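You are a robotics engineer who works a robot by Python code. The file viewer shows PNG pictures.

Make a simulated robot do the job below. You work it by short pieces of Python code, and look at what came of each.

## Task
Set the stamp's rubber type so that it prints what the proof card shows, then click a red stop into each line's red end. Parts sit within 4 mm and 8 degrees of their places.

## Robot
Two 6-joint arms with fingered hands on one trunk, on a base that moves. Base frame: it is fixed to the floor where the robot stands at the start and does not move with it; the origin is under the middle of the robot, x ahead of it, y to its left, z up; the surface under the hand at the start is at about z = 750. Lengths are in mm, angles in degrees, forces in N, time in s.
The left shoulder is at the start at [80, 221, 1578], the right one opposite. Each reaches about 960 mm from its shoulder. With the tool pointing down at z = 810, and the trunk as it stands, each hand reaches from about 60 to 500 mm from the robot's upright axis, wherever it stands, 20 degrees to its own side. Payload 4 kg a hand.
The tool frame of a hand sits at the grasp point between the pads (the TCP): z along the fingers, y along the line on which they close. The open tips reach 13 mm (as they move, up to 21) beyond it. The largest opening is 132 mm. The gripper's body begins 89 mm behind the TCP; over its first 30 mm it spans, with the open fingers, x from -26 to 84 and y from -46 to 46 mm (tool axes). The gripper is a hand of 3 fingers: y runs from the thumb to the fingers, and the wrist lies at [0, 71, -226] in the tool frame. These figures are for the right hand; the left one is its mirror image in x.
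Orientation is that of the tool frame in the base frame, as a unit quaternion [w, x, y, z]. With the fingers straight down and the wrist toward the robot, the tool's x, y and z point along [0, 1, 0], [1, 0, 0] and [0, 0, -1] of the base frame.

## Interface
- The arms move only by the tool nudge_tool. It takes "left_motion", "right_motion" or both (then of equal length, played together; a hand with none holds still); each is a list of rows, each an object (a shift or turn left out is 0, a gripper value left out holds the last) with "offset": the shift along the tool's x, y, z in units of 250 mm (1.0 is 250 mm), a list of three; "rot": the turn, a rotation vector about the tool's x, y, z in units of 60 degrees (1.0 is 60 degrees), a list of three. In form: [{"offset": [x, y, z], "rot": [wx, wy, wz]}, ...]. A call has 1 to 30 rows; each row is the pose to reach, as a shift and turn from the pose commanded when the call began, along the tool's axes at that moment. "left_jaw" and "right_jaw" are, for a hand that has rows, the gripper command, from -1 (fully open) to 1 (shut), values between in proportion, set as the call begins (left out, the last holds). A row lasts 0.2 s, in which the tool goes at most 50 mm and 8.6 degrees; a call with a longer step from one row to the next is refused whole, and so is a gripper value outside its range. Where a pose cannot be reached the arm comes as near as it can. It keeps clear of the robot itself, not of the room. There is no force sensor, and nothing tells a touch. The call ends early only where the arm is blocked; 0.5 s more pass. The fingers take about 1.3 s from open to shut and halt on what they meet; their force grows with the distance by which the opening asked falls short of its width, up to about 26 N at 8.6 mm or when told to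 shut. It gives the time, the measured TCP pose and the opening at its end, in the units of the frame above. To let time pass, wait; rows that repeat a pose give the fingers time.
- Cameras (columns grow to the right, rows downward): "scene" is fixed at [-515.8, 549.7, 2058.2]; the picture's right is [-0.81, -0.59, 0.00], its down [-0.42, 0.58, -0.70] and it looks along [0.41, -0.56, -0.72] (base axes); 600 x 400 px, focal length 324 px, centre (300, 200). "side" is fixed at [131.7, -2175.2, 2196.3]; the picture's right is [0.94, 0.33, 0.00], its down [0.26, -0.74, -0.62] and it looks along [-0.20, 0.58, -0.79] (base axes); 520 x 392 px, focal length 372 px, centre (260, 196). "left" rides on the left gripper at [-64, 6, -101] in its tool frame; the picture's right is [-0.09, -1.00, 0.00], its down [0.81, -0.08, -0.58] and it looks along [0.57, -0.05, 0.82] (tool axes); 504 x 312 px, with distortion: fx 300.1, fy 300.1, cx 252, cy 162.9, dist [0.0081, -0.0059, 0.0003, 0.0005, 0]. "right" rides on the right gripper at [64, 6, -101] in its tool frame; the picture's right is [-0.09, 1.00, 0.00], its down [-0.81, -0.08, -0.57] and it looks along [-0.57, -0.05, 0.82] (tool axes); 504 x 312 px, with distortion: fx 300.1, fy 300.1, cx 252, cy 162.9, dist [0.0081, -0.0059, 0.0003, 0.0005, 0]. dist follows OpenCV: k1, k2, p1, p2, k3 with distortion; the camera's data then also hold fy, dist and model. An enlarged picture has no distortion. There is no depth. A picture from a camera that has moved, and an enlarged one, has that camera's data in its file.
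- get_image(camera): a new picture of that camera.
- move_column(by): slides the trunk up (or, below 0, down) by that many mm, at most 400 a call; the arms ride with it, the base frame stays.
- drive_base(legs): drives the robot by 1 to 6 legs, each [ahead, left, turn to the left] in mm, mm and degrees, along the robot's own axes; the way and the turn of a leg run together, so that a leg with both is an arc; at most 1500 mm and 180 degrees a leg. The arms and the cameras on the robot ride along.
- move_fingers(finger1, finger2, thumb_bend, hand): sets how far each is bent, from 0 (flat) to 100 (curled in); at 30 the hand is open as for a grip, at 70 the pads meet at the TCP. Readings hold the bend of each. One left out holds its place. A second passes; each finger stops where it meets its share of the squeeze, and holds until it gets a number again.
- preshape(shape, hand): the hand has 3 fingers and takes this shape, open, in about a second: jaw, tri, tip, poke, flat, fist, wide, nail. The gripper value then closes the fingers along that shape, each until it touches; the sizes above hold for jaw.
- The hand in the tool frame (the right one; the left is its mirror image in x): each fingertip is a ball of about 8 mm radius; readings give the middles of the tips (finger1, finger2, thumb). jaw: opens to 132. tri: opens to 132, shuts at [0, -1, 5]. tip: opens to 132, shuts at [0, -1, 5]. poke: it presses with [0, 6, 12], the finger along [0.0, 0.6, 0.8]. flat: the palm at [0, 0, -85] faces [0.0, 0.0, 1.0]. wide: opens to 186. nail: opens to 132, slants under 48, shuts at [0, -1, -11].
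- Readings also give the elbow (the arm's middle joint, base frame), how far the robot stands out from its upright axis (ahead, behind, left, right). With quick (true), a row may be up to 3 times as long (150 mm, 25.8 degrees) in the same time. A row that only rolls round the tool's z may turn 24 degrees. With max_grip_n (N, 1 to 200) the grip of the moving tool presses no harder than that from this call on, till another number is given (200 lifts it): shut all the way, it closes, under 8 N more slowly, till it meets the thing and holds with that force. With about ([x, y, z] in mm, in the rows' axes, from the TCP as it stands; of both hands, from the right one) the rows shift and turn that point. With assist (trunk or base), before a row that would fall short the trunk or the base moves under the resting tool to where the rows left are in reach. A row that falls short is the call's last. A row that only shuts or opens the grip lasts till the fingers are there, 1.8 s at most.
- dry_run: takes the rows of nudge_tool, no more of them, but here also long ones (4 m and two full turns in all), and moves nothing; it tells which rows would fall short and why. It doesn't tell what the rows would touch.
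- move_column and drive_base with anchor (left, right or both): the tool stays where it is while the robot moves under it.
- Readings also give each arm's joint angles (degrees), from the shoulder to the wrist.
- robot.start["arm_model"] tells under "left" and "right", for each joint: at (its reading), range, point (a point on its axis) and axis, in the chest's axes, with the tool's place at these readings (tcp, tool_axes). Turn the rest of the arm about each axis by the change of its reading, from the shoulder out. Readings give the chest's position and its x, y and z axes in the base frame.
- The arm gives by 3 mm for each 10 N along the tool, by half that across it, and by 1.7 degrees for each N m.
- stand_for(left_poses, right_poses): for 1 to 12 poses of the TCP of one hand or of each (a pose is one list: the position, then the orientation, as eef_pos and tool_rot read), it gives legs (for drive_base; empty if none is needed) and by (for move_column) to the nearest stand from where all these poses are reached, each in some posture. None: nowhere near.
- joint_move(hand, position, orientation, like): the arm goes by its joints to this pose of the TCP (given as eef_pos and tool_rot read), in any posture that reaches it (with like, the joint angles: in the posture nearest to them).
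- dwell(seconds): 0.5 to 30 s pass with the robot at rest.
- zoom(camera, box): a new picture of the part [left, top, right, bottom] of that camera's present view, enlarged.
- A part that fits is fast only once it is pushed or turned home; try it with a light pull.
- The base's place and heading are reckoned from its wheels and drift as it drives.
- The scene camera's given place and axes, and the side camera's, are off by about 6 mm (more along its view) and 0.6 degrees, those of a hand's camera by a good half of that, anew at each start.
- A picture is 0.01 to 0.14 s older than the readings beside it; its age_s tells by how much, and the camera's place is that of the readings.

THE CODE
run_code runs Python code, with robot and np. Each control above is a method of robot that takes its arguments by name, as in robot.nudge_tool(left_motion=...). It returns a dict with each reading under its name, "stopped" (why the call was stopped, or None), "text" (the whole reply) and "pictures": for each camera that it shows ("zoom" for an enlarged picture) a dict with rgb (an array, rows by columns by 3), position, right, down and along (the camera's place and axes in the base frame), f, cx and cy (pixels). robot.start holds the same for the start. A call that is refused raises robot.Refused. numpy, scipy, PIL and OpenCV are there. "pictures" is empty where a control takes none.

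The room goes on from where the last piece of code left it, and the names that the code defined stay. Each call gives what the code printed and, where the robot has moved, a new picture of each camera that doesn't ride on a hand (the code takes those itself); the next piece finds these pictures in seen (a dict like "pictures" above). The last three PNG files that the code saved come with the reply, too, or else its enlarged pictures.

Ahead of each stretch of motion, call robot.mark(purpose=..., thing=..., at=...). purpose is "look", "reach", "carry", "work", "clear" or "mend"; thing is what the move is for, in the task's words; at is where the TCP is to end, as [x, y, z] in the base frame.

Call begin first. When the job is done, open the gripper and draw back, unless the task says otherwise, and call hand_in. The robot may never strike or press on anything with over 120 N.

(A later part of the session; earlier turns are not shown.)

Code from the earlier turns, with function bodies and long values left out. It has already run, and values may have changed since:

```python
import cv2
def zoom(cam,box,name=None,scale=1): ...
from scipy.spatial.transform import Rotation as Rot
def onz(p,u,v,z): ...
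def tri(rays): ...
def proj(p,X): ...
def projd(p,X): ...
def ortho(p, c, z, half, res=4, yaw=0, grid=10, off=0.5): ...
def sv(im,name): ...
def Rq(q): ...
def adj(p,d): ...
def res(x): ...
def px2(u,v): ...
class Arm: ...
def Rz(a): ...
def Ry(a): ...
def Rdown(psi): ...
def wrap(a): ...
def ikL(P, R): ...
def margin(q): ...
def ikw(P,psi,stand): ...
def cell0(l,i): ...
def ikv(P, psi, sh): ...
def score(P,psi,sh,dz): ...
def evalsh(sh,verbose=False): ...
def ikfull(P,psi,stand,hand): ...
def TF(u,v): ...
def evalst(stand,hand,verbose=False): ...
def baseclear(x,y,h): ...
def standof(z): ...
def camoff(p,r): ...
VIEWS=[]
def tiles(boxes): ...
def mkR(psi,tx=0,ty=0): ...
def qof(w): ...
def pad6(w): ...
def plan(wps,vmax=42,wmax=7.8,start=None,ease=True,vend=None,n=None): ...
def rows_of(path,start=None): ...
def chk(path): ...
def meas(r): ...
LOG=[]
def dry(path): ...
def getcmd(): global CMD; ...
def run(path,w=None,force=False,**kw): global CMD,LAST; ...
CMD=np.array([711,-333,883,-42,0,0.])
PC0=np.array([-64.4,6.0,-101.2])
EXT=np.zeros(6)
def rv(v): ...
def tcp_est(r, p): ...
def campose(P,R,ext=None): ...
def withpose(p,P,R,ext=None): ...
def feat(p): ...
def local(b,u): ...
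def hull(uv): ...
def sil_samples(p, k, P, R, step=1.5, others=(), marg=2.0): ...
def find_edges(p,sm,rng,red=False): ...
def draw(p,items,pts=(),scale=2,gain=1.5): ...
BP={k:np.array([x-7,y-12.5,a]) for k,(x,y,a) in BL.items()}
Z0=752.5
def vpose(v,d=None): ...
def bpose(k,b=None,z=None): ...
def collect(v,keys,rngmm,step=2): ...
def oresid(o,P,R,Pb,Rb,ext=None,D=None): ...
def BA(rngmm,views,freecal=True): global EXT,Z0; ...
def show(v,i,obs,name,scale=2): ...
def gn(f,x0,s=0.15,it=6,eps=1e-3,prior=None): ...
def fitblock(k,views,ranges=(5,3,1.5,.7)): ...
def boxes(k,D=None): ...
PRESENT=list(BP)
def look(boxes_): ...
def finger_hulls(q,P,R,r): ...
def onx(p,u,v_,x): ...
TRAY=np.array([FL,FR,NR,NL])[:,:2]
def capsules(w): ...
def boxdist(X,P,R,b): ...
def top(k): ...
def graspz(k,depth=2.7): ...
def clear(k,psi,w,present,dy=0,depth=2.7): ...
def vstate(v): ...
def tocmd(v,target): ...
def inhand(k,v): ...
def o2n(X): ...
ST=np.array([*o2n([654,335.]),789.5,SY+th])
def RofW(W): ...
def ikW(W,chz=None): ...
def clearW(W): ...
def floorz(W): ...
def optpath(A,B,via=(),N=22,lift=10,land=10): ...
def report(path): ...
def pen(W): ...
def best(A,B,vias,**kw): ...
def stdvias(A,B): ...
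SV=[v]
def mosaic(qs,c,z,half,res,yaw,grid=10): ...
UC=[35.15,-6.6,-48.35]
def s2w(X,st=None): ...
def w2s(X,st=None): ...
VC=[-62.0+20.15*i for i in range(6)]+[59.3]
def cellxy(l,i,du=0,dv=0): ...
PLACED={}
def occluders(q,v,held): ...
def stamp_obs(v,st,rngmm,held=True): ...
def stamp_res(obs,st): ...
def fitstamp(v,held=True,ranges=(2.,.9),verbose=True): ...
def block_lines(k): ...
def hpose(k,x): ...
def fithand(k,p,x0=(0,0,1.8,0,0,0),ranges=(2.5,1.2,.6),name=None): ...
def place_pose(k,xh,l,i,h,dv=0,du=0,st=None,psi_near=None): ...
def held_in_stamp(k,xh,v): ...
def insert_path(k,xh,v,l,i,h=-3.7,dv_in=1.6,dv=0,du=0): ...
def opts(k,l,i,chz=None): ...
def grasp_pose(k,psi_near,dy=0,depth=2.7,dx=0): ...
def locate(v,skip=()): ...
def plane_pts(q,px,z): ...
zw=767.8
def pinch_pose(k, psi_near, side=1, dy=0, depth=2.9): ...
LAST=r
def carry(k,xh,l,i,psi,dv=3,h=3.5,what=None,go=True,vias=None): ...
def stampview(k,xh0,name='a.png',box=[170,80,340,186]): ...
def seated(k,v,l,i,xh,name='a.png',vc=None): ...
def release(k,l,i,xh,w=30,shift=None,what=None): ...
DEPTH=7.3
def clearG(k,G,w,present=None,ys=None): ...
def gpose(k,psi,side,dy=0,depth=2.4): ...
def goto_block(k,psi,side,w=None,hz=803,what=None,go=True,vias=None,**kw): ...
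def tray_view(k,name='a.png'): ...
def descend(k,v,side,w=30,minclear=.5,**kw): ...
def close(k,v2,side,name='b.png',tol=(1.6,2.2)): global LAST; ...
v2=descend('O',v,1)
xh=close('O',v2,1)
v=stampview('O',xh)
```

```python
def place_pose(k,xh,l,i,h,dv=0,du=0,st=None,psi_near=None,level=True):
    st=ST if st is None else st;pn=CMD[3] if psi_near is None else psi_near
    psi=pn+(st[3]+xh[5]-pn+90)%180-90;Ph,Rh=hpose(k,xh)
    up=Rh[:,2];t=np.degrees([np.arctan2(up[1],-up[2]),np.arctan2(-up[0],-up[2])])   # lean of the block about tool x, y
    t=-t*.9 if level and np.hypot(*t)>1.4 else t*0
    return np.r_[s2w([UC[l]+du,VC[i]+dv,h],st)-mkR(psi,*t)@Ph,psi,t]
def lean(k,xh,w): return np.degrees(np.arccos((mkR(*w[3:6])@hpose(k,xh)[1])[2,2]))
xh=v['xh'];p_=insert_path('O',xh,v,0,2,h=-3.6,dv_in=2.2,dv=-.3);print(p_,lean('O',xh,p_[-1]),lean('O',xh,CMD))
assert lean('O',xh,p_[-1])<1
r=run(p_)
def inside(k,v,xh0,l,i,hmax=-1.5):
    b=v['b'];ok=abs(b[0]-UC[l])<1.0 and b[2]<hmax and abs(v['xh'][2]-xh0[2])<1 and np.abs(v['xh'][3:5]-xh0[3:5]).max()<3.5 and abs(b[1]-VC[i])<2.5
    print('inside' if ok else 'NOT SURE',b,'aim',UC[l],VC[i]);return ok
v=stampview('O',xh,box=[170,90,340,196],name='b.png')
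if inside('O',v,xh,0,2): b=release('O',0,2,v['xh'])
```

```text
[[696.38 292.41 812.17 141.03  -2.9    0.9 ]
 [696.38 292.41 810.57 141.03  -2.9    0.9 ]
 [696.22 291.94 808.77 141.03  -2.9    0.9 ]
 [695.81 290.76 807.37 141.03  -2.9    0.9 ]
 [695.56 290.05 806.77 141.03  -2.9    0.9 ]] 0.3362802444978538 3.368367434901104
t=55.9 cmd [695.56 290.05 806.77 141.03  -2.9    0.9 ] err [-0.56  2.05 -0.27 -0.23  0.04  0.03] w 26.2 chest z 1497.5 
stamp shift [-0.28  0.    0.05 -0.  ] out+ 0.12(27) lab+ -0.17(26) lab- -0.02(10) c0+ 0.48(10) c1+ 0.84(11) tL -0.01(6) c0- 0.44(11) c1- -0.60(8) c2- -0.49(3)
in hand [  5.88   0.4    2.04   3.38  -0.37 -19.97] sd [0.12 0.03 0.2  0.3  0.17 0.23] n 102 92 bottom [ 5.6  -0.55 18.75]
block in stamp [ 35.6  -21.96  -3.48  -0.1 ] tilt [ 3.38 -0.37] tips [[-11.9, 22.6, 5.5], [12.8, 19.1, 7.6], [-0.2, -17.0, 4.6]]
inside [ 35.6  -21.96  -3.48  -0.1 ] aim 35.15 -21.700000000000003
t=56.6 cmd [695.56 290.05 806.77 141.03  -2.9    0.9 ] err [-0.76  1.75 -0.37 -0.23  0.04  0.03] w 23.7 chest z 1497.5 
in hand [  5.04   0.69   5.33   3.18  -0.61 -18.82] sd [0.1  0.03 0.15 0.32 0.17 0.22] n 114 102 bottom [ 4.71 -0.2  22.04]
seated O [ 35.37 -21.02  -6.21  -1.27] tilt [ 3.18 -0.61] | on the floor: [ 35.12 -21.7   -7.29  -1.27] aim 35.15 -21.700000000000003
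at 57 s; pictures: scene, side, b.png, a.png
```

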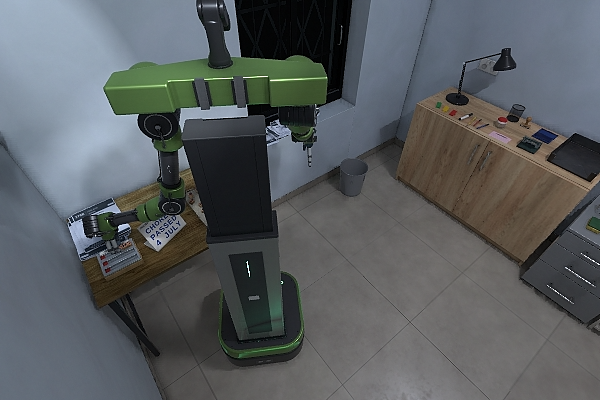

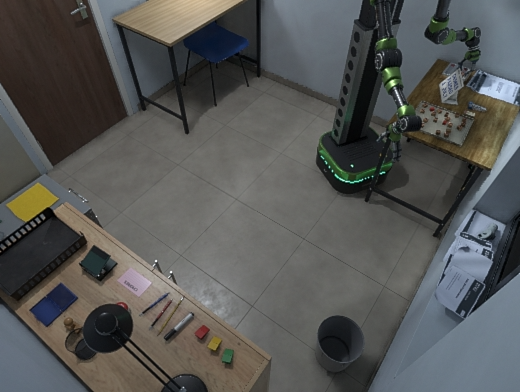

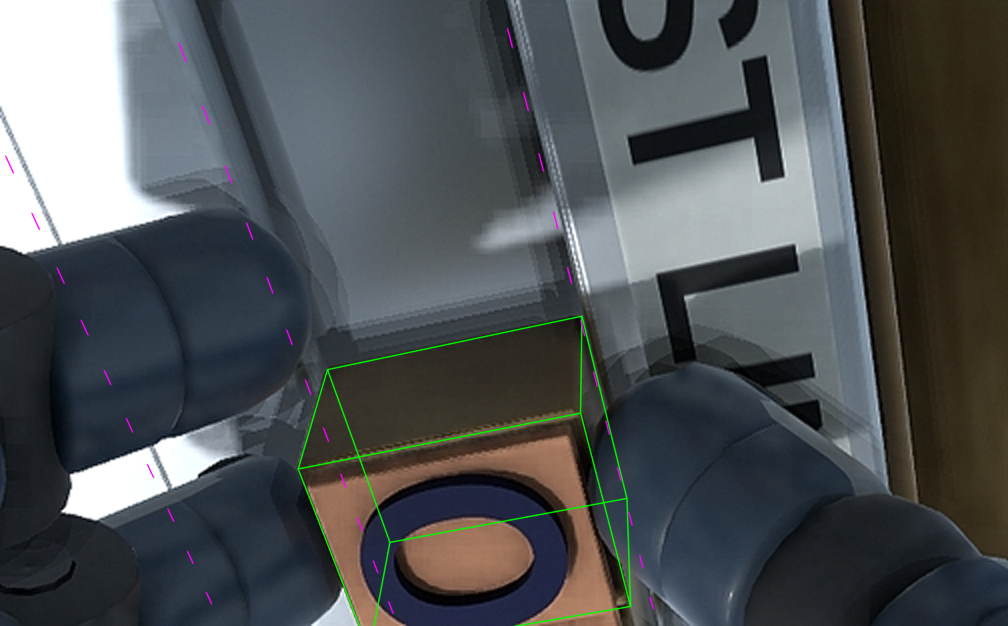

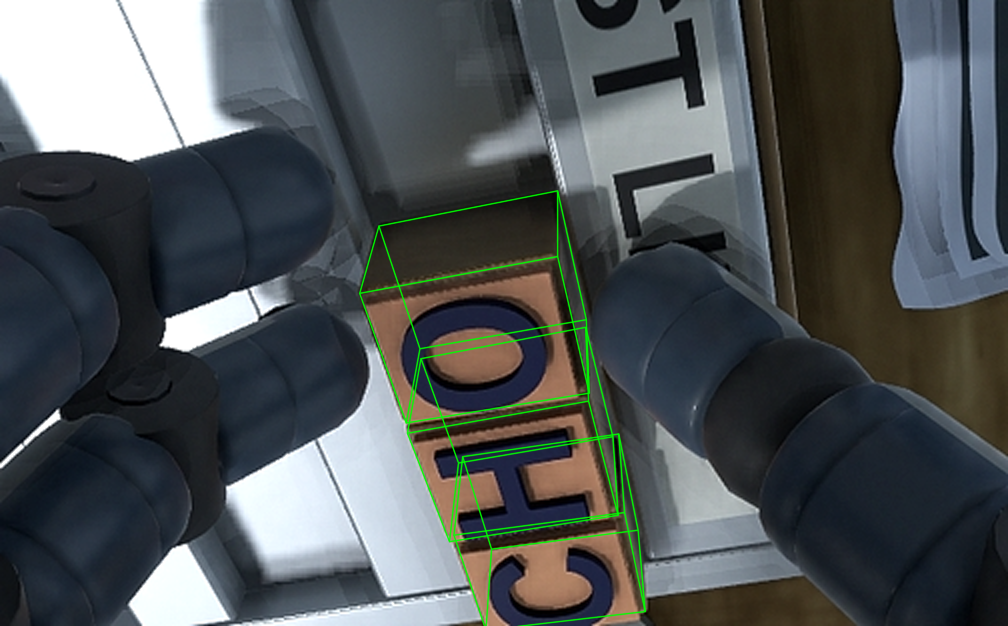

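```python
def close(k,v2,side,name='b.png',tol=(1.6,2.2),idle=None):
    global LAST
    e=v2['ih'][0]-v2['want'];assert v2['n']>8 and abs(e[0])<tol[0] and abs(e[1])<tol[1],e
    if side:
        kw={'finger2' if side>0 else 'finger1':72}
        if idle: kw['finger1' if side>0 else 'finger2']=idle
        r=robot.move_fingers(**kw,thumb_bend=72,hand='left');LAST=r
    else: r=run(CMD[None],w=0,force=True)
    print(r['left_fingertips'],r['left_bend'])
    z=zoom('left',boxfor(side));x0=np.r_[v2['ih'][0][0],-.4,v2['ih'][0][2],0,0,-18.7*side]
    xh=fithand(k,z,x0);q=withpose(z,np.zeros(3),np.eye(3));sv(draw(q,[(k,*hpose(k,xh))],scale=1.3),name)
    c=np.array(xh[:3])-(PC0+EXT[3:]);xh[:3]+=c/c[2]*(x0[2]-xh[2])*.6
    return xh
def boxfor(side): return [168,78+12*side,340,185+12*side]
def descend(k,v,side,w=30,minclear=.5,**kw):
    G0=gpose(k,CMD[3],side,**kw);c=clearG(k,G0,w);print('clearance',c);assert min(x[0] for x in c)>minclear
    G=tocmd(v,G0);p_=plan([np.r_[G[:2],CMD[2]-10,G[3:]],G],vmax=10);r=run(p_,w=w)
    v2=look([boxfor(side)]);b0=BP[k].copy();want=Rdown(G0[3]).T@(np.r_[b0[:2],Z0+top(k)]-G0[:3])
    x=fithand(k,v2['z'][0],np.r_[want,0,0,-18.7*side]);c=x[:3]-(PC0+EXT[3:]);x[:3]+=c/c[2]*(want[2]-x[2])*.7
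    v2['ih']=(x[:3],x[5]);v2['want']=want;v2['n']=99 if np.abs(x[3:5]).max()<3 and abs(x[5]+18.7*side)<4 else 0;print('before closing',x,'want',want)
    return v2
G=gpose('R',-8.5,-1);print(G,clearG('R',G,30),clearG('R',G,30,ys=[None,27.8,None]),report(np.array([G,G+[0,0,28,0,0,0]])))
r=goto_block('R',-8.5,-1)
v=tray_view('R');assert v['ok']
v2=descend('R',v,-1);xh=close('R',v2,-1,idle=58)
```

```text
[ 488.88 -230.31  776.91   -8.51    0.      0.  ] [(20.7, 'P', 3.7), (4.7, 'P', 7.3), (6.4, 'r3', 4.4)] [(20.7, 'P', 3.7), (0.9, 'P', 10.6), (6.4, 'r3', 4.4)] n=2 q1 -9..-9 q5 31 q6 -107.1..-103 q7 52 slack 113 step 6 card 188 wall 667 zmax 805 tilt 0
costs [np.float64(5.0), np.float64(6.6)]
n=22 q1 -9..93 q5 40 q6 -111.0..-82 q7 94 slack 130 step 8 card 23 wall 93 zmax 938 tilt 3
t=61.7 cmd [ 488.88 -230.31  803.     -8.51    0.      0.  ] err [-0.78 -0.59 -0.5  -0.09  0.11  0.4 ] w 30.0 chest z 1498.5 
located [-0.08  0.09  0.08  0.61 -1.19  0.57] sd [0.05 0.06 0.13] n 254 191 ['4', 'D', 'F', 'R', 'S3', 'r1', 'r2', 'r3']
R edges 57 moved [-0.04 -0.17 -0.13] at [ 487.54 -236.46  152.66]
clearance [(20.9, 'P', 3.7), (4.7, 'P', 7.3), (6.4, 'r3', 4.4)]
t=63.0 cmd [ 488.79 -228.7   776.87   -8.6     0.      0.  ] err [-1.59  0.2   0.83  0.09  0.11  0.4 ] w 30.0 chest z 1498.5 
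in hand [-6.57 -0.19  3.02 -0.24 -0.6  18.78] sd [0.08 0.04 0.15 0.3  0.16 0.19] n 114 100 bottom [-6.75 -0.14 19.76]
before closing [-6.81 -0.16  2.59 -0.24 -0.6  18.78] want [-6.1 -0.4  2.4]
[[-12.4, 19.2, 6.2], [11.7, 28.9, 5.1], [0.5, -17.0, 4.9]] [63.0, 57.0, 67.0]
in hand [-6.54  1.55  3.12  0.21 -0.67 20.29] sd [0.08 0.03 0.15 0.27 0.15 0.19] n 110 100 bottom [-6.72  1.46 19.86]
at 64 s; pictures: scene, side, a.png, b.png
```

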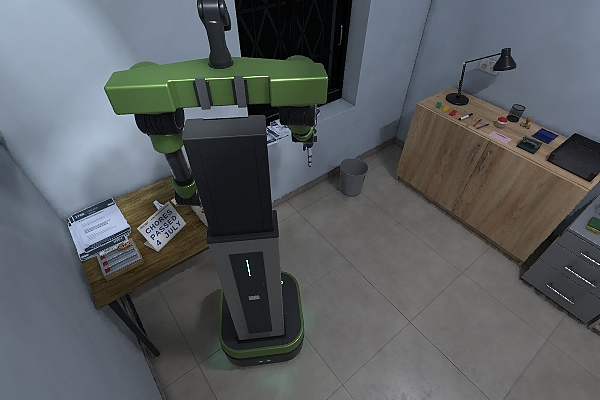

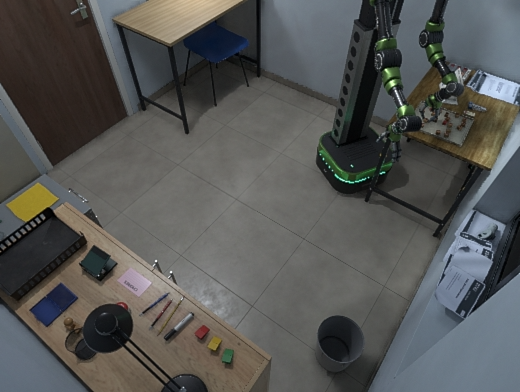

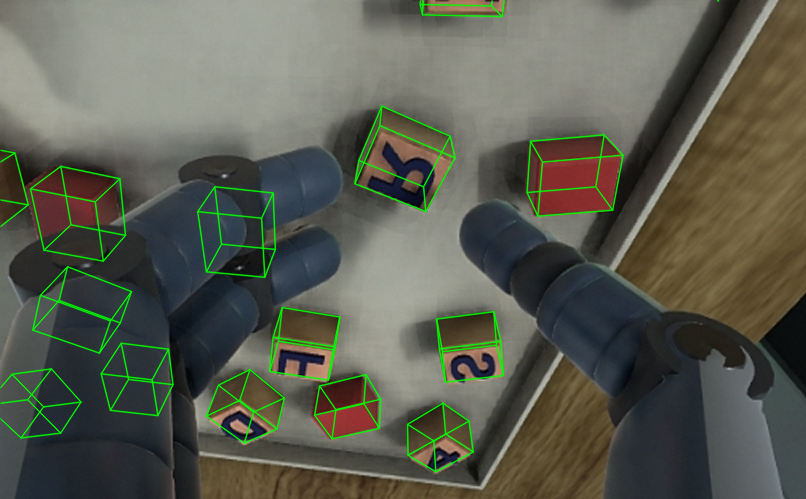

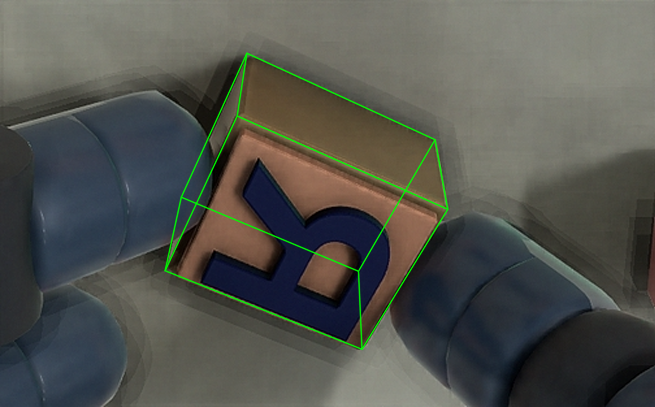

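```python
r=carry('R',xh,0,3,181)
v=stampview('R',xh,box=boxfor(-1));print('aim',UC[0],VC[3]+3,3.5)
```

```text
costs [np.float64(7.0), np.float64(7.2)]
n=29 q1 -9..92 q5 41 q6 -108.7..-55 q7 128 slack 129 step 7 card 20 wall 100 zmax 948 tilt 0
left hand would fall short: row 13, 14, 15, 16, 17, 18, 19, 20, 21, 22, 23, 24, 25, 26 (row 13: the arm would meet the robot's body; short by 25.0 mm and 9.0 degrees; another posture of the arm reaches the last pose; with assist the robot looks for a place from which the rows are in reach)
left fingertips at the last pose, as now bent (base frame): [[680.0, 315.0, 807.0], [671.0, 290.0, 808.0], [717.0, 303.0, 808.0]]
Traceback (most recent call last):
  File "code56", line 2, in <module>
    r=carry('R',xh,0,3,181)
  File "code49", line 11, in carry
    return run(p_)
  File "code23", line 20, in run
    if 'every row is in reach' not in d['text']: print(d['text']);raise RuntimeError('dry run short')
                                                                  ^^^^^^^^^^^^^^^^^^^^^^^^^^^^^^^^^^^
RuntimeError: dry run short
at 64 s; pictures: scene, side
```

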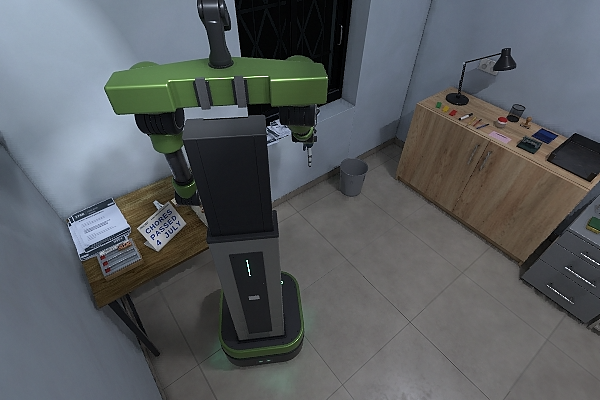

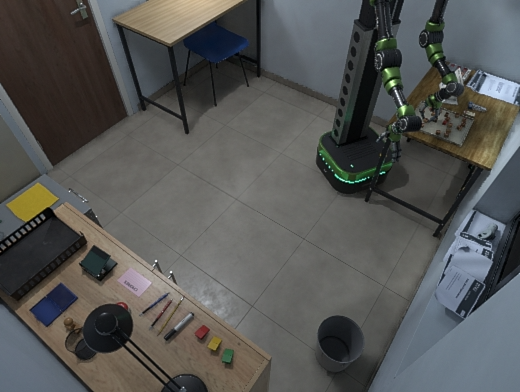

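```python
p_=carry('R',xh,0,3,181,go=False);q=ikW(p_);print(np.c_[p_[:,:4],q[:,:3]].round()[8:27])
print([np.round(ikW(c[None])[0,:3]).tolist() for c,m,r_ in LOG[-14:]])
print([np.round(ikW(np.array([[*cellxy(l,i),z,ps,0,0]]))[0,:3]).tolist() for l,i,z,ps in [(1,0,805,142),(1,5,830,142),(2,0,830,142),(2,0,830,0),(1,1,830,142)]])
```

```text
costs [np.float64(7.0), np.float64(7.2)]
n=29 q1 -9..92 q5 41 q6 -108.7..-55 q7 128 slack 129 step 7 card 20 wall 100 zmax 948 tilt 0
[[553. -91. 902.  49.  26. -21. 116.]
 [561. -73. 911.  57.  32. -22. 118.]
 [570. -55. 919.  64.  37. -23. 120.]
 [578. -36. 926.  72.  43. -23. 122.]
 [587. -17. 933.  80.  48. -24. 123.]
 [596.   3. 938.  87.  53. -24. 124.]
 [605.  23. 943.  95.  58. -23. 125.]
 [614.  43. 946. 102.  63. -23. 125.]
 [623.  65. 948. 110.  67. -22. 124.]
 [632.  87. 948. 118.  71. -21. 124.]
 [641. 110. 947. 125.  75. -19. 122.]
 [650. 133. 943. 133.  78. -18. 121.]
 [659. 158. 937. 140.  81. -16. 118.]
 [668. 183. 929. 148.  84. -14. 115.]
 [676. 209. 916. 155.  86. -12. 112.]
 [684. 236. 900. 163.  88. -10. 107.]
 [691. 263. 878. 171.  90.  -8. 101.]
 [698. 289. 853. 178.  92.  -5.  94.]
 [701. 303. 832. 181.  92.  -3.  89.]]
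[[-1.0, 12.0, 61.0], [-2.0, 10.0, 64.0], [-2.0, 10.0, 64.0], [-1.0, 11.0, 63.0], [94.0, -0.0, 82.0], [94.0, -0.0, 81.0], [94.0, -0.0, 81.0], [-5.0, 3.0, 77.0], [-5.0, 4.0, 71.0], [95.0, 3.0, 79.0], [93.0, 3.0, 78.0], [93.0, 3.0, 78.0], [-9.0, -3.0, 83.0], [-9.0, -2.0, 77.0]]
[[99.0, -7.0, 88.0], [104.0, 7.0, 76.0], [106.0, -10.0, 95.0], [85.0, -1.0, 86.0], [100.0, -5.0, 90.0]]
at 64 s; pictures: none, as the robot has not moved
```

```python
Q2MIN=-16.
def pen(W):
    q=ikW(W);dc,dw=clearW(W);h=lambda x:np.maximum(x,0)
    return np.stack([h(np.abs(q[:,0])-104.5),h(-q[:,4]-111),h(q[:,4]+14),h(np.abs(q[:,5])-166)/2,h(np.abs(q[:,3])-158)/2,h(12-q[:,6])/2,h(q[:,2]-138),h(24-dc)/2,h(25-dw)/2,h(floorz(W)-W[:,2])/2,h(Q2MIN-h(20-q[:,0])*.5-q[:,1])],1)
p_=carry('R',xh,0,3,181,go=False);print(np.c_[p_,ikW(p_)[:,:2]].round()[::3])
r=carry('R',xh,0,3,181)
v=stampview('R',xh,box=boxfor(-1));print('aim',UC[0],VC[3]+3,3.5)
```

```text
costs [np.float64(7.1), np.float64(7.7)]
n=29 q1 -9..92 q5 41 q6 -110.3..-55 q7 128 slack 129 step 7 card 24 wall 100 zmax 942 tilt 3
[[ 489. -229.  795.   -9.    0.    0.   -9.   -3.]
 [ 523. -179.  850.   11.   -0.    1.    3.  -10.]
 [ 560. -122.  882.   34.   -0.    2.   19.  -14.]
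 [ 594.  -65.  908.   57.    0.    3.   35.  -16.]
 [ 622.   -5.  928.   79.    0.    3.   50.  -16.]
 [ 643.   56.  940.  102.   -0.    3.   64.  -16.]
 [ 661.  122.  941.  125.   -0.    2.   75.  -14.]
 [ 677.  192.  926.  148.   -0.    2.   84.  -11.]
 [ 693.  266.  878.  170.   -0.    1.   90.   -7.]
 [ 701.  303.  820.  181.    0.    0.   92.   -3.]]
costs [np.float64(7.1), np.float64(7.7)]
n=29 q1 -9..92 q5 41 q6 -110.3..-55 q7 128 slack 129 step 7 card 24 wall 100 zmax 942 tilt 3
left hand would fall short: row 26 (row 26: joint 5 at its end (1 is at the shoulder); short by 26.0 mm and 275.0 degrees; another posture of the arm reaches the last pose; with assist the robot looks for a place from which the rows are in reach)
left fingertips at the last pose, as now bent (base frame): [[680.0, 315.0, 807.0], [671.0, 290.0, 808.0], [717.0, 303.0, 808.0]]
Traceback (most recent call last):
  File "code58", line 7, in <module>
    r=carry('R',xh,0,3,181)
  File "code49", line 11, in carry
    return run(p_)
  File "code23", line 20, in run
    if 'every row is in reach' not in d['text']: print(d['text']);raise RuntimeError('dry run short')
                                                                  ^^^^^^^^^^^^^^^^^^^^^^^^^^^^^^^^^^^
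RuntimeError: dry run short
at 64 s; pictures: scene, side
```

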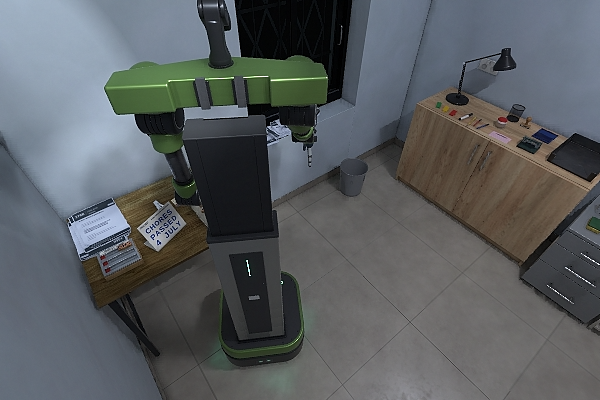

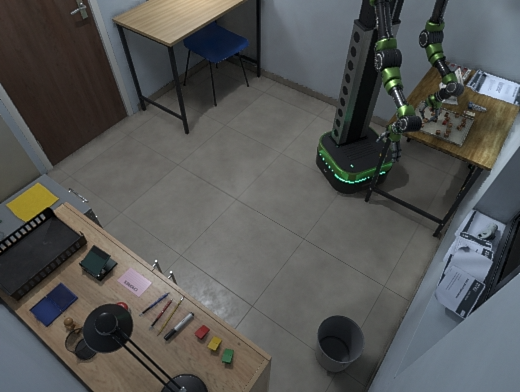

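```python
def rows_of(path,start=None):
    s_=CMD if start is None else start;R0=mkR(*s_[3:6]);rows=[];prev=np.zeros(3)
    for w in path:
        a=np.degrees(Rot.from_matrix(R0.T@mkR(*w[3:6])).as_rotvec());n=np.linalg.norm(a)
        if n>60:
            b=a*(1-360/n)
            if np.linalg.norm(b-prev)<np.linalg.norm(a-prev): a=b
        prev=a;rows.append({'offset':[float(x) for x in R0.T@(w[:3]-s_[:3])/250],'rot':[float(x) for x in a/60]})
    return rows
r=carry('R',xh,0,3,181)
v=stampview('R',xh,box=boxfor(-1));print('aim',UC[0],VC[3]+3,3.5)
```

```text
costs [np.float64(7.1), np.float64(7.7)]
n=29 q1 -9..92 q5 41 q6 -110.3..-55 q7 128 slack 129 step 7 card 24 wall 100 zmax 942 tilt 3
t=70.4 cmd [700.51 302.85 813.65 181.21   0.    -0.  ] err [-0.71  0.45  0.25 -0.08 -0.08 -0.08] w 22.7 chest z 1497.9 
stamp shift [ 0.29  0.31 -0.11 -0.  ] out+ -0.00(21) lab- -0.11(26) c0+ 0.34(23) c0- -0.16(11) c1+ 0.34(17) tR 0.04(5) tF -0.06(3) c2+ 0.59(10) c2- -0.12(15) lab+ -0.00(7)
in hand [-6.79  1.7   3.04  0.81  0.42 20.22] sd [0.08 0.03 0.17 0.27 0.16 0.19] n 105 97 bottom [-6.62  1.49 19.78]
block in stamp [34.64  1.41  3.98 -0.03] tilt [0.81 0.42] tips [[-12.4, 19.2, 6.2], [11.7, 28.9, 5.1], [0.0, -15.9, 5.2]]
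aim 35.15 1.4499999999999957 3.5
at 70 s; pictures: scene, side, a.png
```

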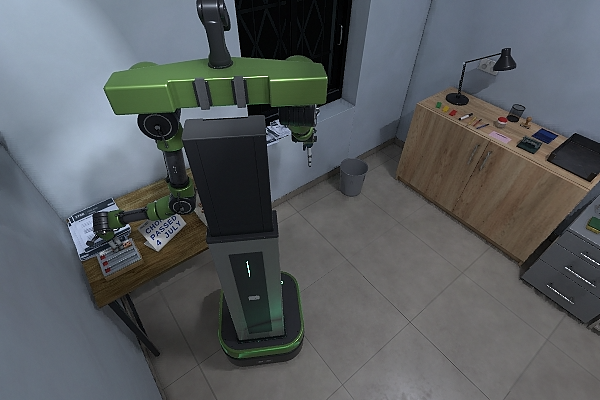

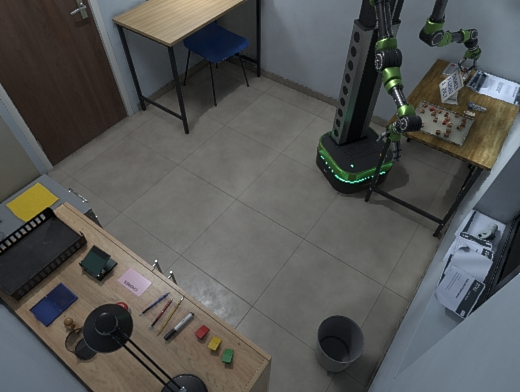

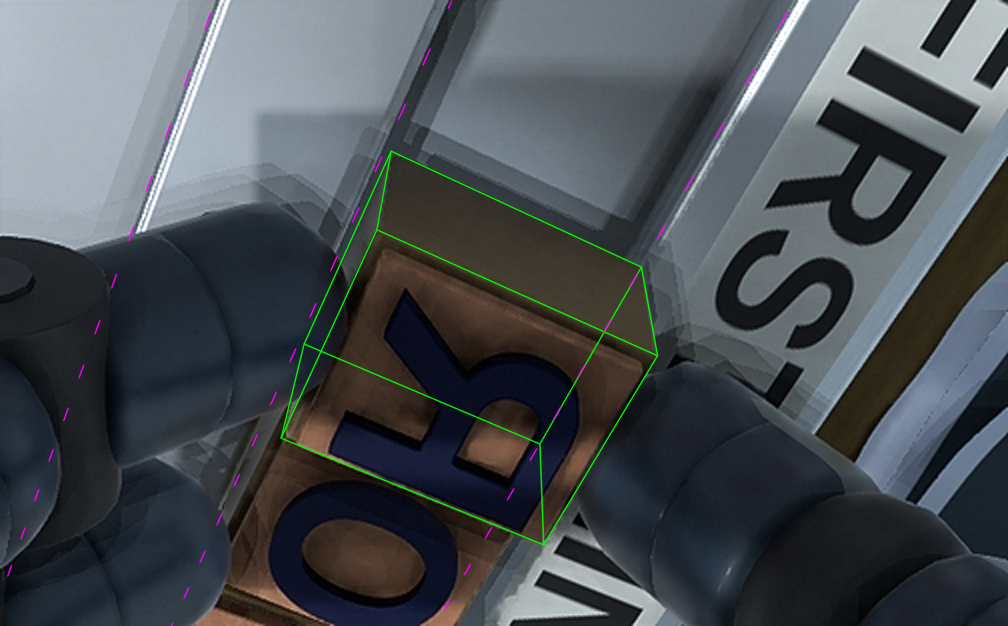

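```python
def release(k,l,i,xh,w=30,fingers=None,what=None):
    global LAST
    robot.mark(purpose='clear',thing=what or 'letter %s in line %d'%(k[0],l+1),at=[float(x) for x in CMD[:3]])
    vc=SV[-1]['b'][1]
    if fingers: r=robot.move_fingers(**fingers,hand='left');LAST=r
    else: r=run(CMD[None],w=w,force=True)
    print(r['left_fingertips'],r['left_bend'])
    v=look([[160,70,350,188],[150,0,360,130],[0,0,230,143],[274,0,504,143],[115,55,395,229]]);fitstamp(v,verbose=False);SV.append(v)
    return seated(k,v,l,i,xh,vc=vc)
def put(k,v,l,i,side,fingers,h=-3.7,dv_in=2.2,dv=-.2,du=0,what=None):
    xh=v['xh'];p_=insert_path(k,xh,v,l,i,h=h,dv_in=dv_in,dv=dv,du=du);assert lean(k,xh,p_[-1])<1.6
    r=run(p_);v=stampview(k,xh,box=boxfor(side),name=None)
    if inside(k,v,xh,l,i): return release(k,l,i,v['xh'],fingers=fingers,what=what)
    sv(draw(v['z'][0],[]),'a.png');raise RuntimeError('check')
b=put('R',v,0,3,-1,dict(finger1=61,thumb_bend=62))
```

```text
t=71.7 cmd [699.93 299.72 805.98 181.25   0.     0.  ] err [-1.03 -0.02 -0.28 -0.11 -0.08 -0.08] w 22.7 chest z 1497.9 
stamp shift [-0.25 -0.13 -0.2   0.01] lab- -0.05(28) c0+ 0.43(23) c0- 0.02(10) c1+ 0.55(17) tR 0.00(5) out+ -0.09(17) lab+ -0.04(8) tF -0.10(2)
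in hand [-6.78  1.88  3.06  0.67  0.1  20.27] sd [0.09 0.03 0.18 0.3  0.17 0.2 ] n 95 92 bottom [-6.72  1.69 19.8 ]
block in stamp [35.23 -1.32 -3.8  -0.1 ] tilt [0.67 0.1 ] tips [[-12.4, 19.2, 6.2], [11.7, 28.9, 5.1], [0.0, -15.9, 5.2]]
inside [35.23 -1.32 -3.8  -0.1 ] aim 35.15 -1.5500000000000043
[[-11.5, 21.3, 5.1], [11.7, 28.9, 5.1], [0.3, -22.9, 3.9]] [61.0, 57.0, 62.0]
in hand [-7.17  1.61  5.28 -0.31  0.26 20.05] sd [0.1  0.03 0.19 0.35 0.23 0.22] n 89 71 bottom [-7.11  1.71 22.02]
seated R [35.04 -1.44 -6.34  0.15] tilt [-0.31  0.26] | on the floor: [35.25 -1.91 -7.3   0.15] aim 35.15 -1.5500000000000043
at 73 s; pictures: scene, side, a.png
```

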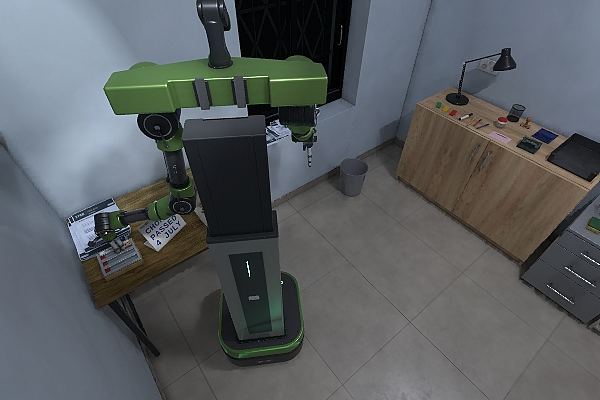

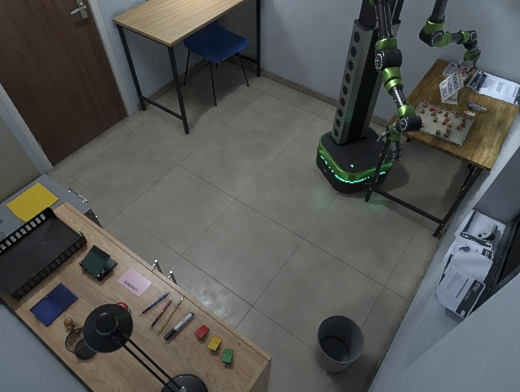

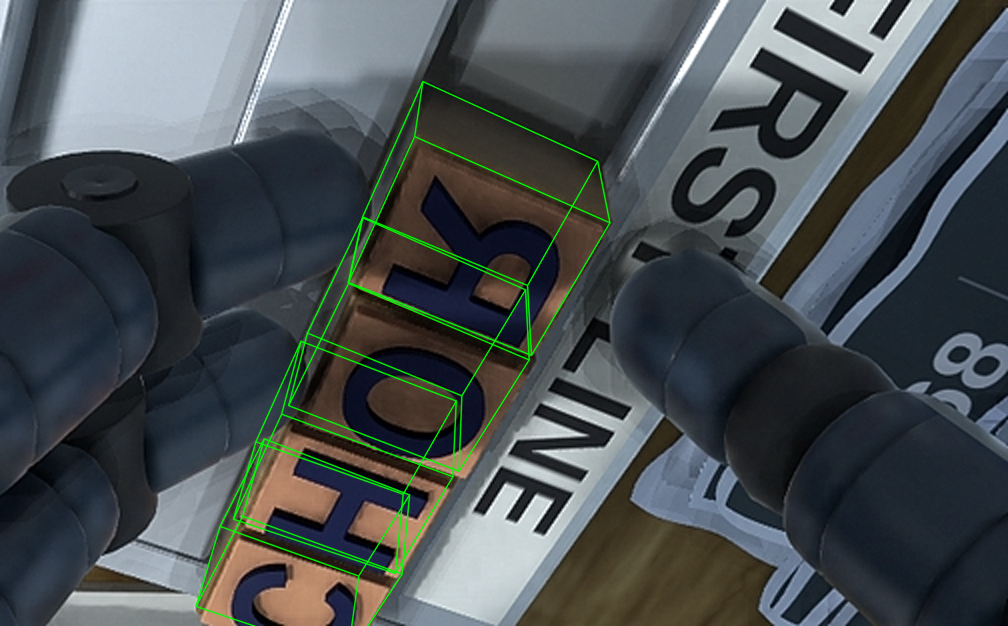

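```python
r=goto_block('E1',78,1)
v=tray_view('E1');print(v['ok'])
if not v['ok']: print(fitblock('E1',[v],(5,3,1.5,.6))[:2],BP['E1'])
def wallshot(v,k,name='b.png'):
    q=withpose(v['z'][0],*vpose(v));im=draw(q,[(k,*bpose(k))],gain=1.3)
    uv=projd(q,np.c_[np.r_[[TRAY[i]+(TRAY[(i+1)%4]-TRAY[i])*t for i in range(4) for t in np.arange(0,1,.01)]],np.full(400,zw)])*2
    for x in uv:
        if np.abs(x).max()<2000: cv2.circle(im,tuple(x.astype(int)),2,(255,0,255),-1)
    sv(im,name)
wallshot(v,'E1');print(clearG('E1',gpose('E1',78,1),30))
```

```text
costs [np.float64(2.8), np.float64(3.0)]
n=17 q1 28..92 q5 41 q6 -83.8..-57 q7 129 slack 148 step 8 card 24 wall 103 zmax 945 tilt 4
t=76.5 cmd [ 663.64 -130.7   803.     78.21    0.      0.  ] err [-1.64  0.6   0.4  -0.03 -0.01 -0.11] w 30.7 chest z 1498.7 
located [ 0.08 -0.01  0.05 -1.43 -0.86  0.14] sd [0.05 0.06 0.11] n 228 215 ['4', '7', 'B', 'D', 'E1', 'F', 'P', 'S2', 'S3', 'U', 'Y', 'r2']
E1 edges 25 moved [5.11 0.6  1.21] at [ 662.7  -129.25  -81.88]
False
(77, array([0.03, 0.03, 0.24])) [ 664.86 -128.99  -81.28]
[(-2.6, 'wall', 7.3), (-3.9, 'wall', 3.7), (19.6, 'B', 4.4)]
at 77 s; pictures: scene, side, a.png, b.png
```

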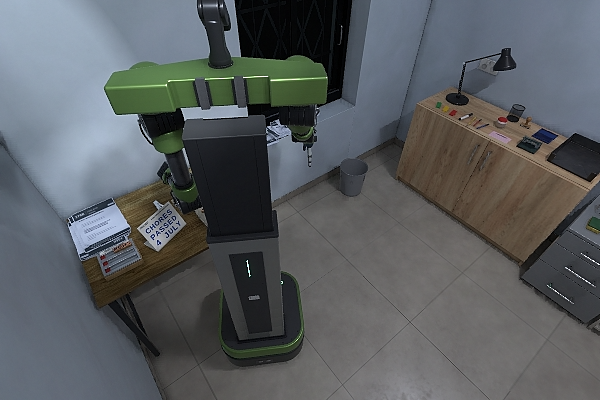

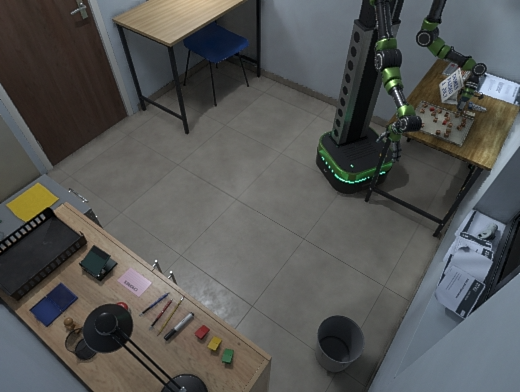

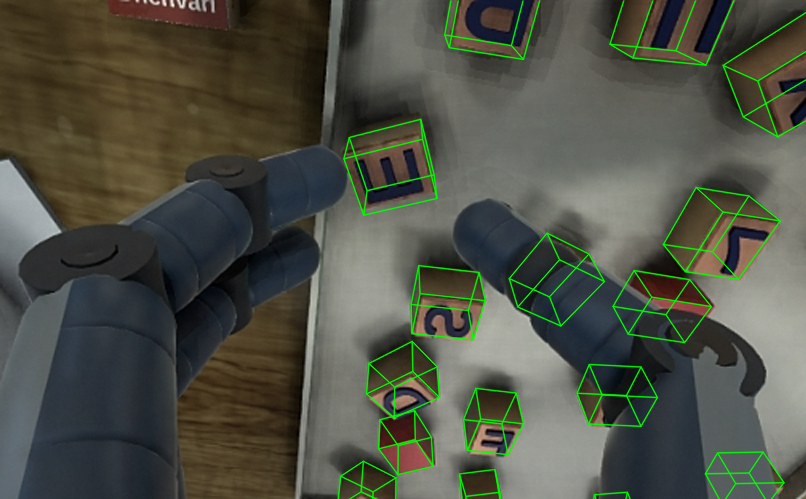

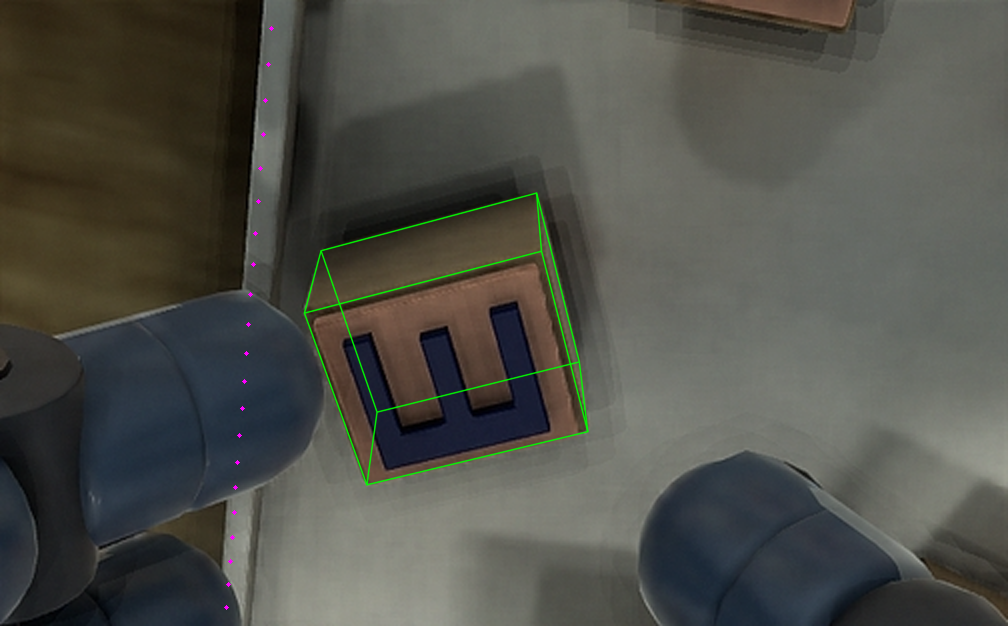

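```python
def shove(k,v,side,dist,sgn,w=30,zc=776.5):
    # sgn=+1: the finger side pushes, -1: the thumb pushes; the tips stay above the tray wall
    G0=gpose(k,CMD[3],side);G0[2]=zc+5.0
    ax=Rz(G0[3]+18.7*side)[:,0]*-sgn;gap=3.7 if sgn>0 else 4.4
    G=tocmd(v,G0);E_=G+np.r_[ax*(dist+gap),0,0,0]
    robot.mark(purpose='work',thing='%s, slid off the tray wall'%('letter '+k[0] if k[0]!='r' else 'red stop'),at=[float(x) for x in E_[:3]])
    p_=np.r_[plan([np.r_[G[:2],CMD[2]-10,G[3:]],G],vmax=10),plan([E_],start=G,vmax=6)]
    r=run(p_,w=w);BP[k][:2]+=ax[:2]*dist
    v=look([boxfor(side),[0,0,252,156],[252,0,504,156],[110,150,380,312]]);VIEWS.append(v);locate(v,skip=[k])
    P,R=vpose(v);x=fithand(k,v['z'][0],np.r_[R.T@(np.r_[BP[k][:2],Z0+top(k)]-P),0,0,-18.7*side],(4,2,1,.6),name='a.png')
    c=x[:3]-(PC0+EXT[3:]);x[:3]+=c/c[2]*(P[2]-Z0-top(k)-x[2]);BP[k]=np.r_[(R@x[:3]+P)[:2],BP[k][2]+(vstate(v)[3]-x[5]-BP[k][2]+90)%180-90]
    print(BP[k],fitblock(k,[v],(1,.6))[:2],BP[k],clearG(k,gpose(k,CMD[3],side),w));return v
b0=BP['E1'].copy();BP['E1'][:2]+=Rz(b0[2])[:2,0]*15;print(clearG('E1',gpose('E1',78,1),30));BP['E1']=b0
v=shove('E1',v,1,15,1)
```

```text
[(-1.5, 'wall', 7.3), (0.5, 'wall', 3.7), (14.9, 'B', 4.4)]
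t=79.0 cmd [ 676.71 -147.13  780.73   79.95    0.      0.  ] err [ 0.59  1.13 -0.13 -0.16 -0.21  0.25] w 29.9 chest z 1498.7 
located [-0.04 -0.08  0.04 -1.62 -0.41  0.39] sd [0.05 0.06 0.11] n 169 156 ['B', 'D', 'F', 'J', 'P', 'S2', 'U', 'Y']
in hand [  9.67   3.06   6.53   0.85  -0.45 -10.61] sd [0.1  0.03 0.15 0.32 0.18 0.28] n 108 91 bottom [ 9.52  2.83 23.27]
[ 665.9  -141.86  -89.59] (50, array([0.1 , 0.03, 0.21])) [ 665.89 -141.89  -89.66] [(-0.7, 'wall', 7.3), (-1.5, 'wall', 3.7), (19.7, 'B', 4.4)]
at 79 s; pictures: scene, side, a.png
```

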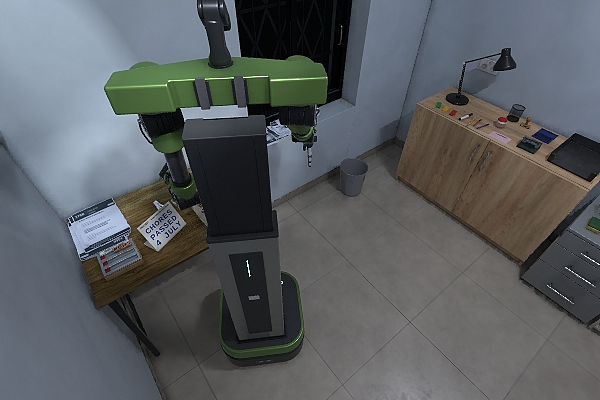

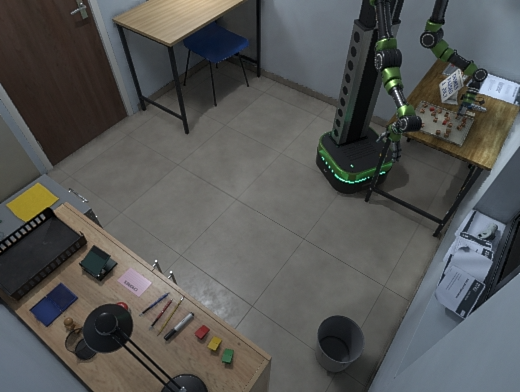

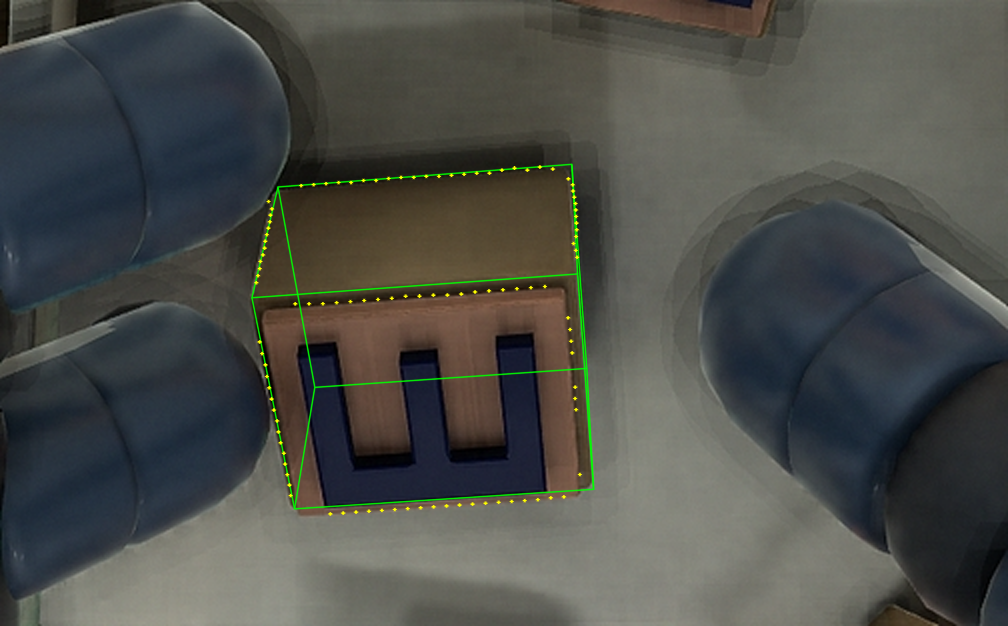

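```python
def settle(k,v,side,w=30,minclear=.3,**kw):
    G0=gpose(k,CMD[3],side,**kw);c=clearG(k,G0,w);print('clearance',c);assert min(x[0] for x in c)>minclear
    G=tocmd(v,G0);robot.mark(purpose='reach',thing='letter %s in the tray'%k[0] if k[0]!='r' else 'red stop in the tray',at=[float(x) for x in G[:3]])
    r=run(plan([np.r_[G[:2],CMD[2]-1,G[3:]],G],vmax=4,wmax=5))
    v2=look([boxfor(side)]);want=Rdown(G0[3]).T@(np.r_[BP[k][:2],Z0+top(k)]-G0[:3])
    x=fithand(k,v2['z'][0],np.r_[want,0,0,-18.7*side]);c=x[:3]-(PC0+EXT[3:]);x[:3]+=c/c[2]*(want[2]-x[2])*.7
    v2['ih']=(x[:3],x[5]);v2['want']=want;v2['n']=99 if np.abs(x[3:5]).max()<3 and abs(x[5]+18.7*side)<4 else 0;print('before closing',x,'want',want)
    return v2
v2=settle('E1',v,1,dy=-2.8);xh=close('E1',v2,1)
```

```text
clearance [(1.5, 'wall', 5.8), (0.7, 'wall', 1.1), (20.6, 'B', 7.1)]
t=80.5 cmd [ 672.25 -146.54  775.85   71.79    0.      0.  ] err [-0.85  0.54 -0.25  0.04 -0.23  0.04] w 29.9 chest z 1498.7 
in hand [  5.62   3.02   2.07  -0.2   -0.37 -18.15] sd [0.09 0.03 0.14 0.31 0.17 0.24] n 113 104 bottom [ 5.52  3.1  18.81]
before closing [  5.78   3.02   2.3   -0.2   -0.37 -18.15] want [6.1 2.4 2.4]
[[-11.5, 21.3, 5.1], [12.3, 19.0, 6.1], [0.1, -16.1, 4.9]] [61.0, 63.0, 67.0]
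in hand [  5.07   1.33   2.14   0.99  -0.65 -19.77] sd [0.09 0.03 0.14 0.3  0.17 0.23] n 114 107 bottom [ 4.84  1.08 18.88]
at 82 s; pictures: scene, side, b.png
```

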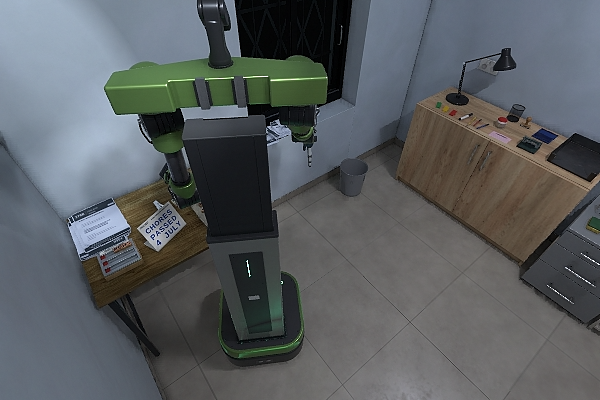

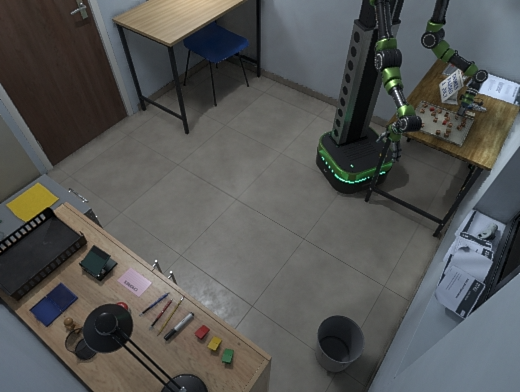

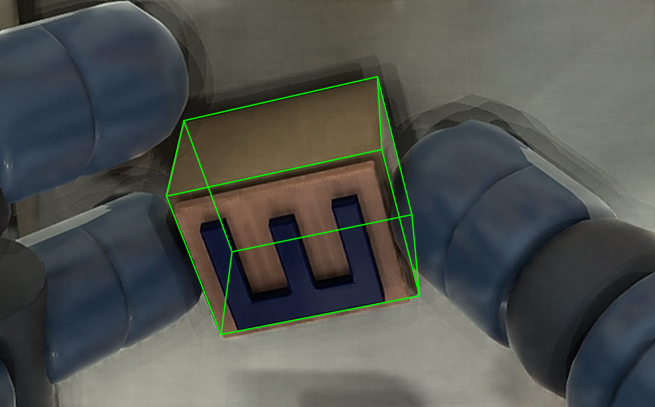

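```python
def hover_ok(v,xh,l,i,dv=3):
    b=v['b'];sh=np.abs(v['st']-ST)
    ok=abs(b[0]-UC[l])<2.5 and abs(b[1]-VC[i]-dv)<3 and 1.8<b[2]<5.5 and abs(b[3])<3.5 and sh[:2].max()<2.2 and sh[2]<.9 and np.abs(v['xh'][:3]-xh[:3]).max()<1.5 and np.abs(v['xh'][3:]-xh[3:]).max()<4
    print('hover ok' if ok else 'HOVER OFF');return ok
r=carry('E1',xh,0,4,142)
v=stampview('E1',xh,box=boxfor(1),name='b.png')
if hover_ok(v,xh,0,4): b=put('E1',v,0,4,1,dict(finger2=61,thumb_bend=62))
```

```text
costs [np.float64(2.1), np.float64(3.0)]
n=18 q1 26..97 q5 41 q6 -98.8..-79 q7 102 slack 94 step 9 card 21 wall 48 zmax 945 tilt 0
t=85.7 cmd [709.4  331.89 813.08 141.14   0.    -0.  ] err [ 1.    1.31 -0.18  0.04 -0.21 -0.1 ] w 25.5 chest z 1496.3 
stamp shift [ 0.01  0.39 -0.02 -0.06] out+ 0.05(29) lab+ -0.16(20) lab- -0.11(8) c0+ 0.24(8) tR -0.06(6) labL -0.29(4) outL 0.62(22) c0- 0.19(6) red0 -0.14(6) c1+ 0.54(4) tF -0.21(4) out- 0.59(2) c2+ 0.73(2) red2 0.05(2)
in hand [  4.72   1.39   1.55   2.24  -0.32 -20.38] sd [0.1  0.03 0.17 0.28 0.17 0.22] n 101 95 bottom [ 4.52  0.77 18.28]
block in stamp [35.7  22.28  3.82  0.66] tilt [ 2.24 -0.32] tips [[-11.5, 21.3, 5.1], [12.3, 19.0, 6.1], [0.1, -16.1, 4.9]]
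hover ok
t=86.8 cmd [708.22 328.21 805.46 140.48  -1.92   0.63] err [ 1.18  1.09  0.94  0.18 -0.28 -0.28] w 25.4 chest z 1496.3 
stamp shift [ 0.38 -0.2  -0.04 -0.05] out+ 0.06(27) lab+ -0.20(18) lab- -0.21(7) c0+ 0.17(8) c1+ 0.67(6) tR -0.36(6) labL -0.54(4) c0- 0.08(6) red0 -0.43(6) tF -0.51(4) out- 0.12(1) outL 0.39(16) c1- 0.20(2) red1 -0.31(1) c2+ 0.39(3) c2- 0.33(3) red2 -0.32(4)
in hand [  4.69   1.24   1.44   2.77  -0.95 -20.7 ] sd [0.09 0.03 0.15 0.28 0.16 0.21] n 112 106 bottom [ 4.27  0.5  18.16]
block in stamp [35.06 19.45 -3.15  0.42] tilt [ 2.77 -0.95] tips [[-11.5, 21.3, 5.1], [11.8, 19.2, 5.2], [0.1, -16.1, 4.9]]
inside [35.06 19.45 -3.15  0.42] aim 35.15 18.599999999999994
[[-11.5, 21.3, 5.1], [12.0, 21.5, 5.1], [0.0, -25.2, 4.1]] [61.0, 61.0, 61.0]
in hand [  5.17   0.53   4.73   0.08   0.02 -19.45] sd [0.09 0.03 0.15 0.36 0.18 0.26] n 115 106 bottom [ 5.17  0.51 21.47]
seated E1 [34.45 18.4  -6.35 -0.94] tilt [0.08 0.02] | on the floor: [34.24 17.81 -7.3  -0.94] aim 35.15 18.599999999999994
at 88 s; pictures: scene, side, b.png, a.png
```

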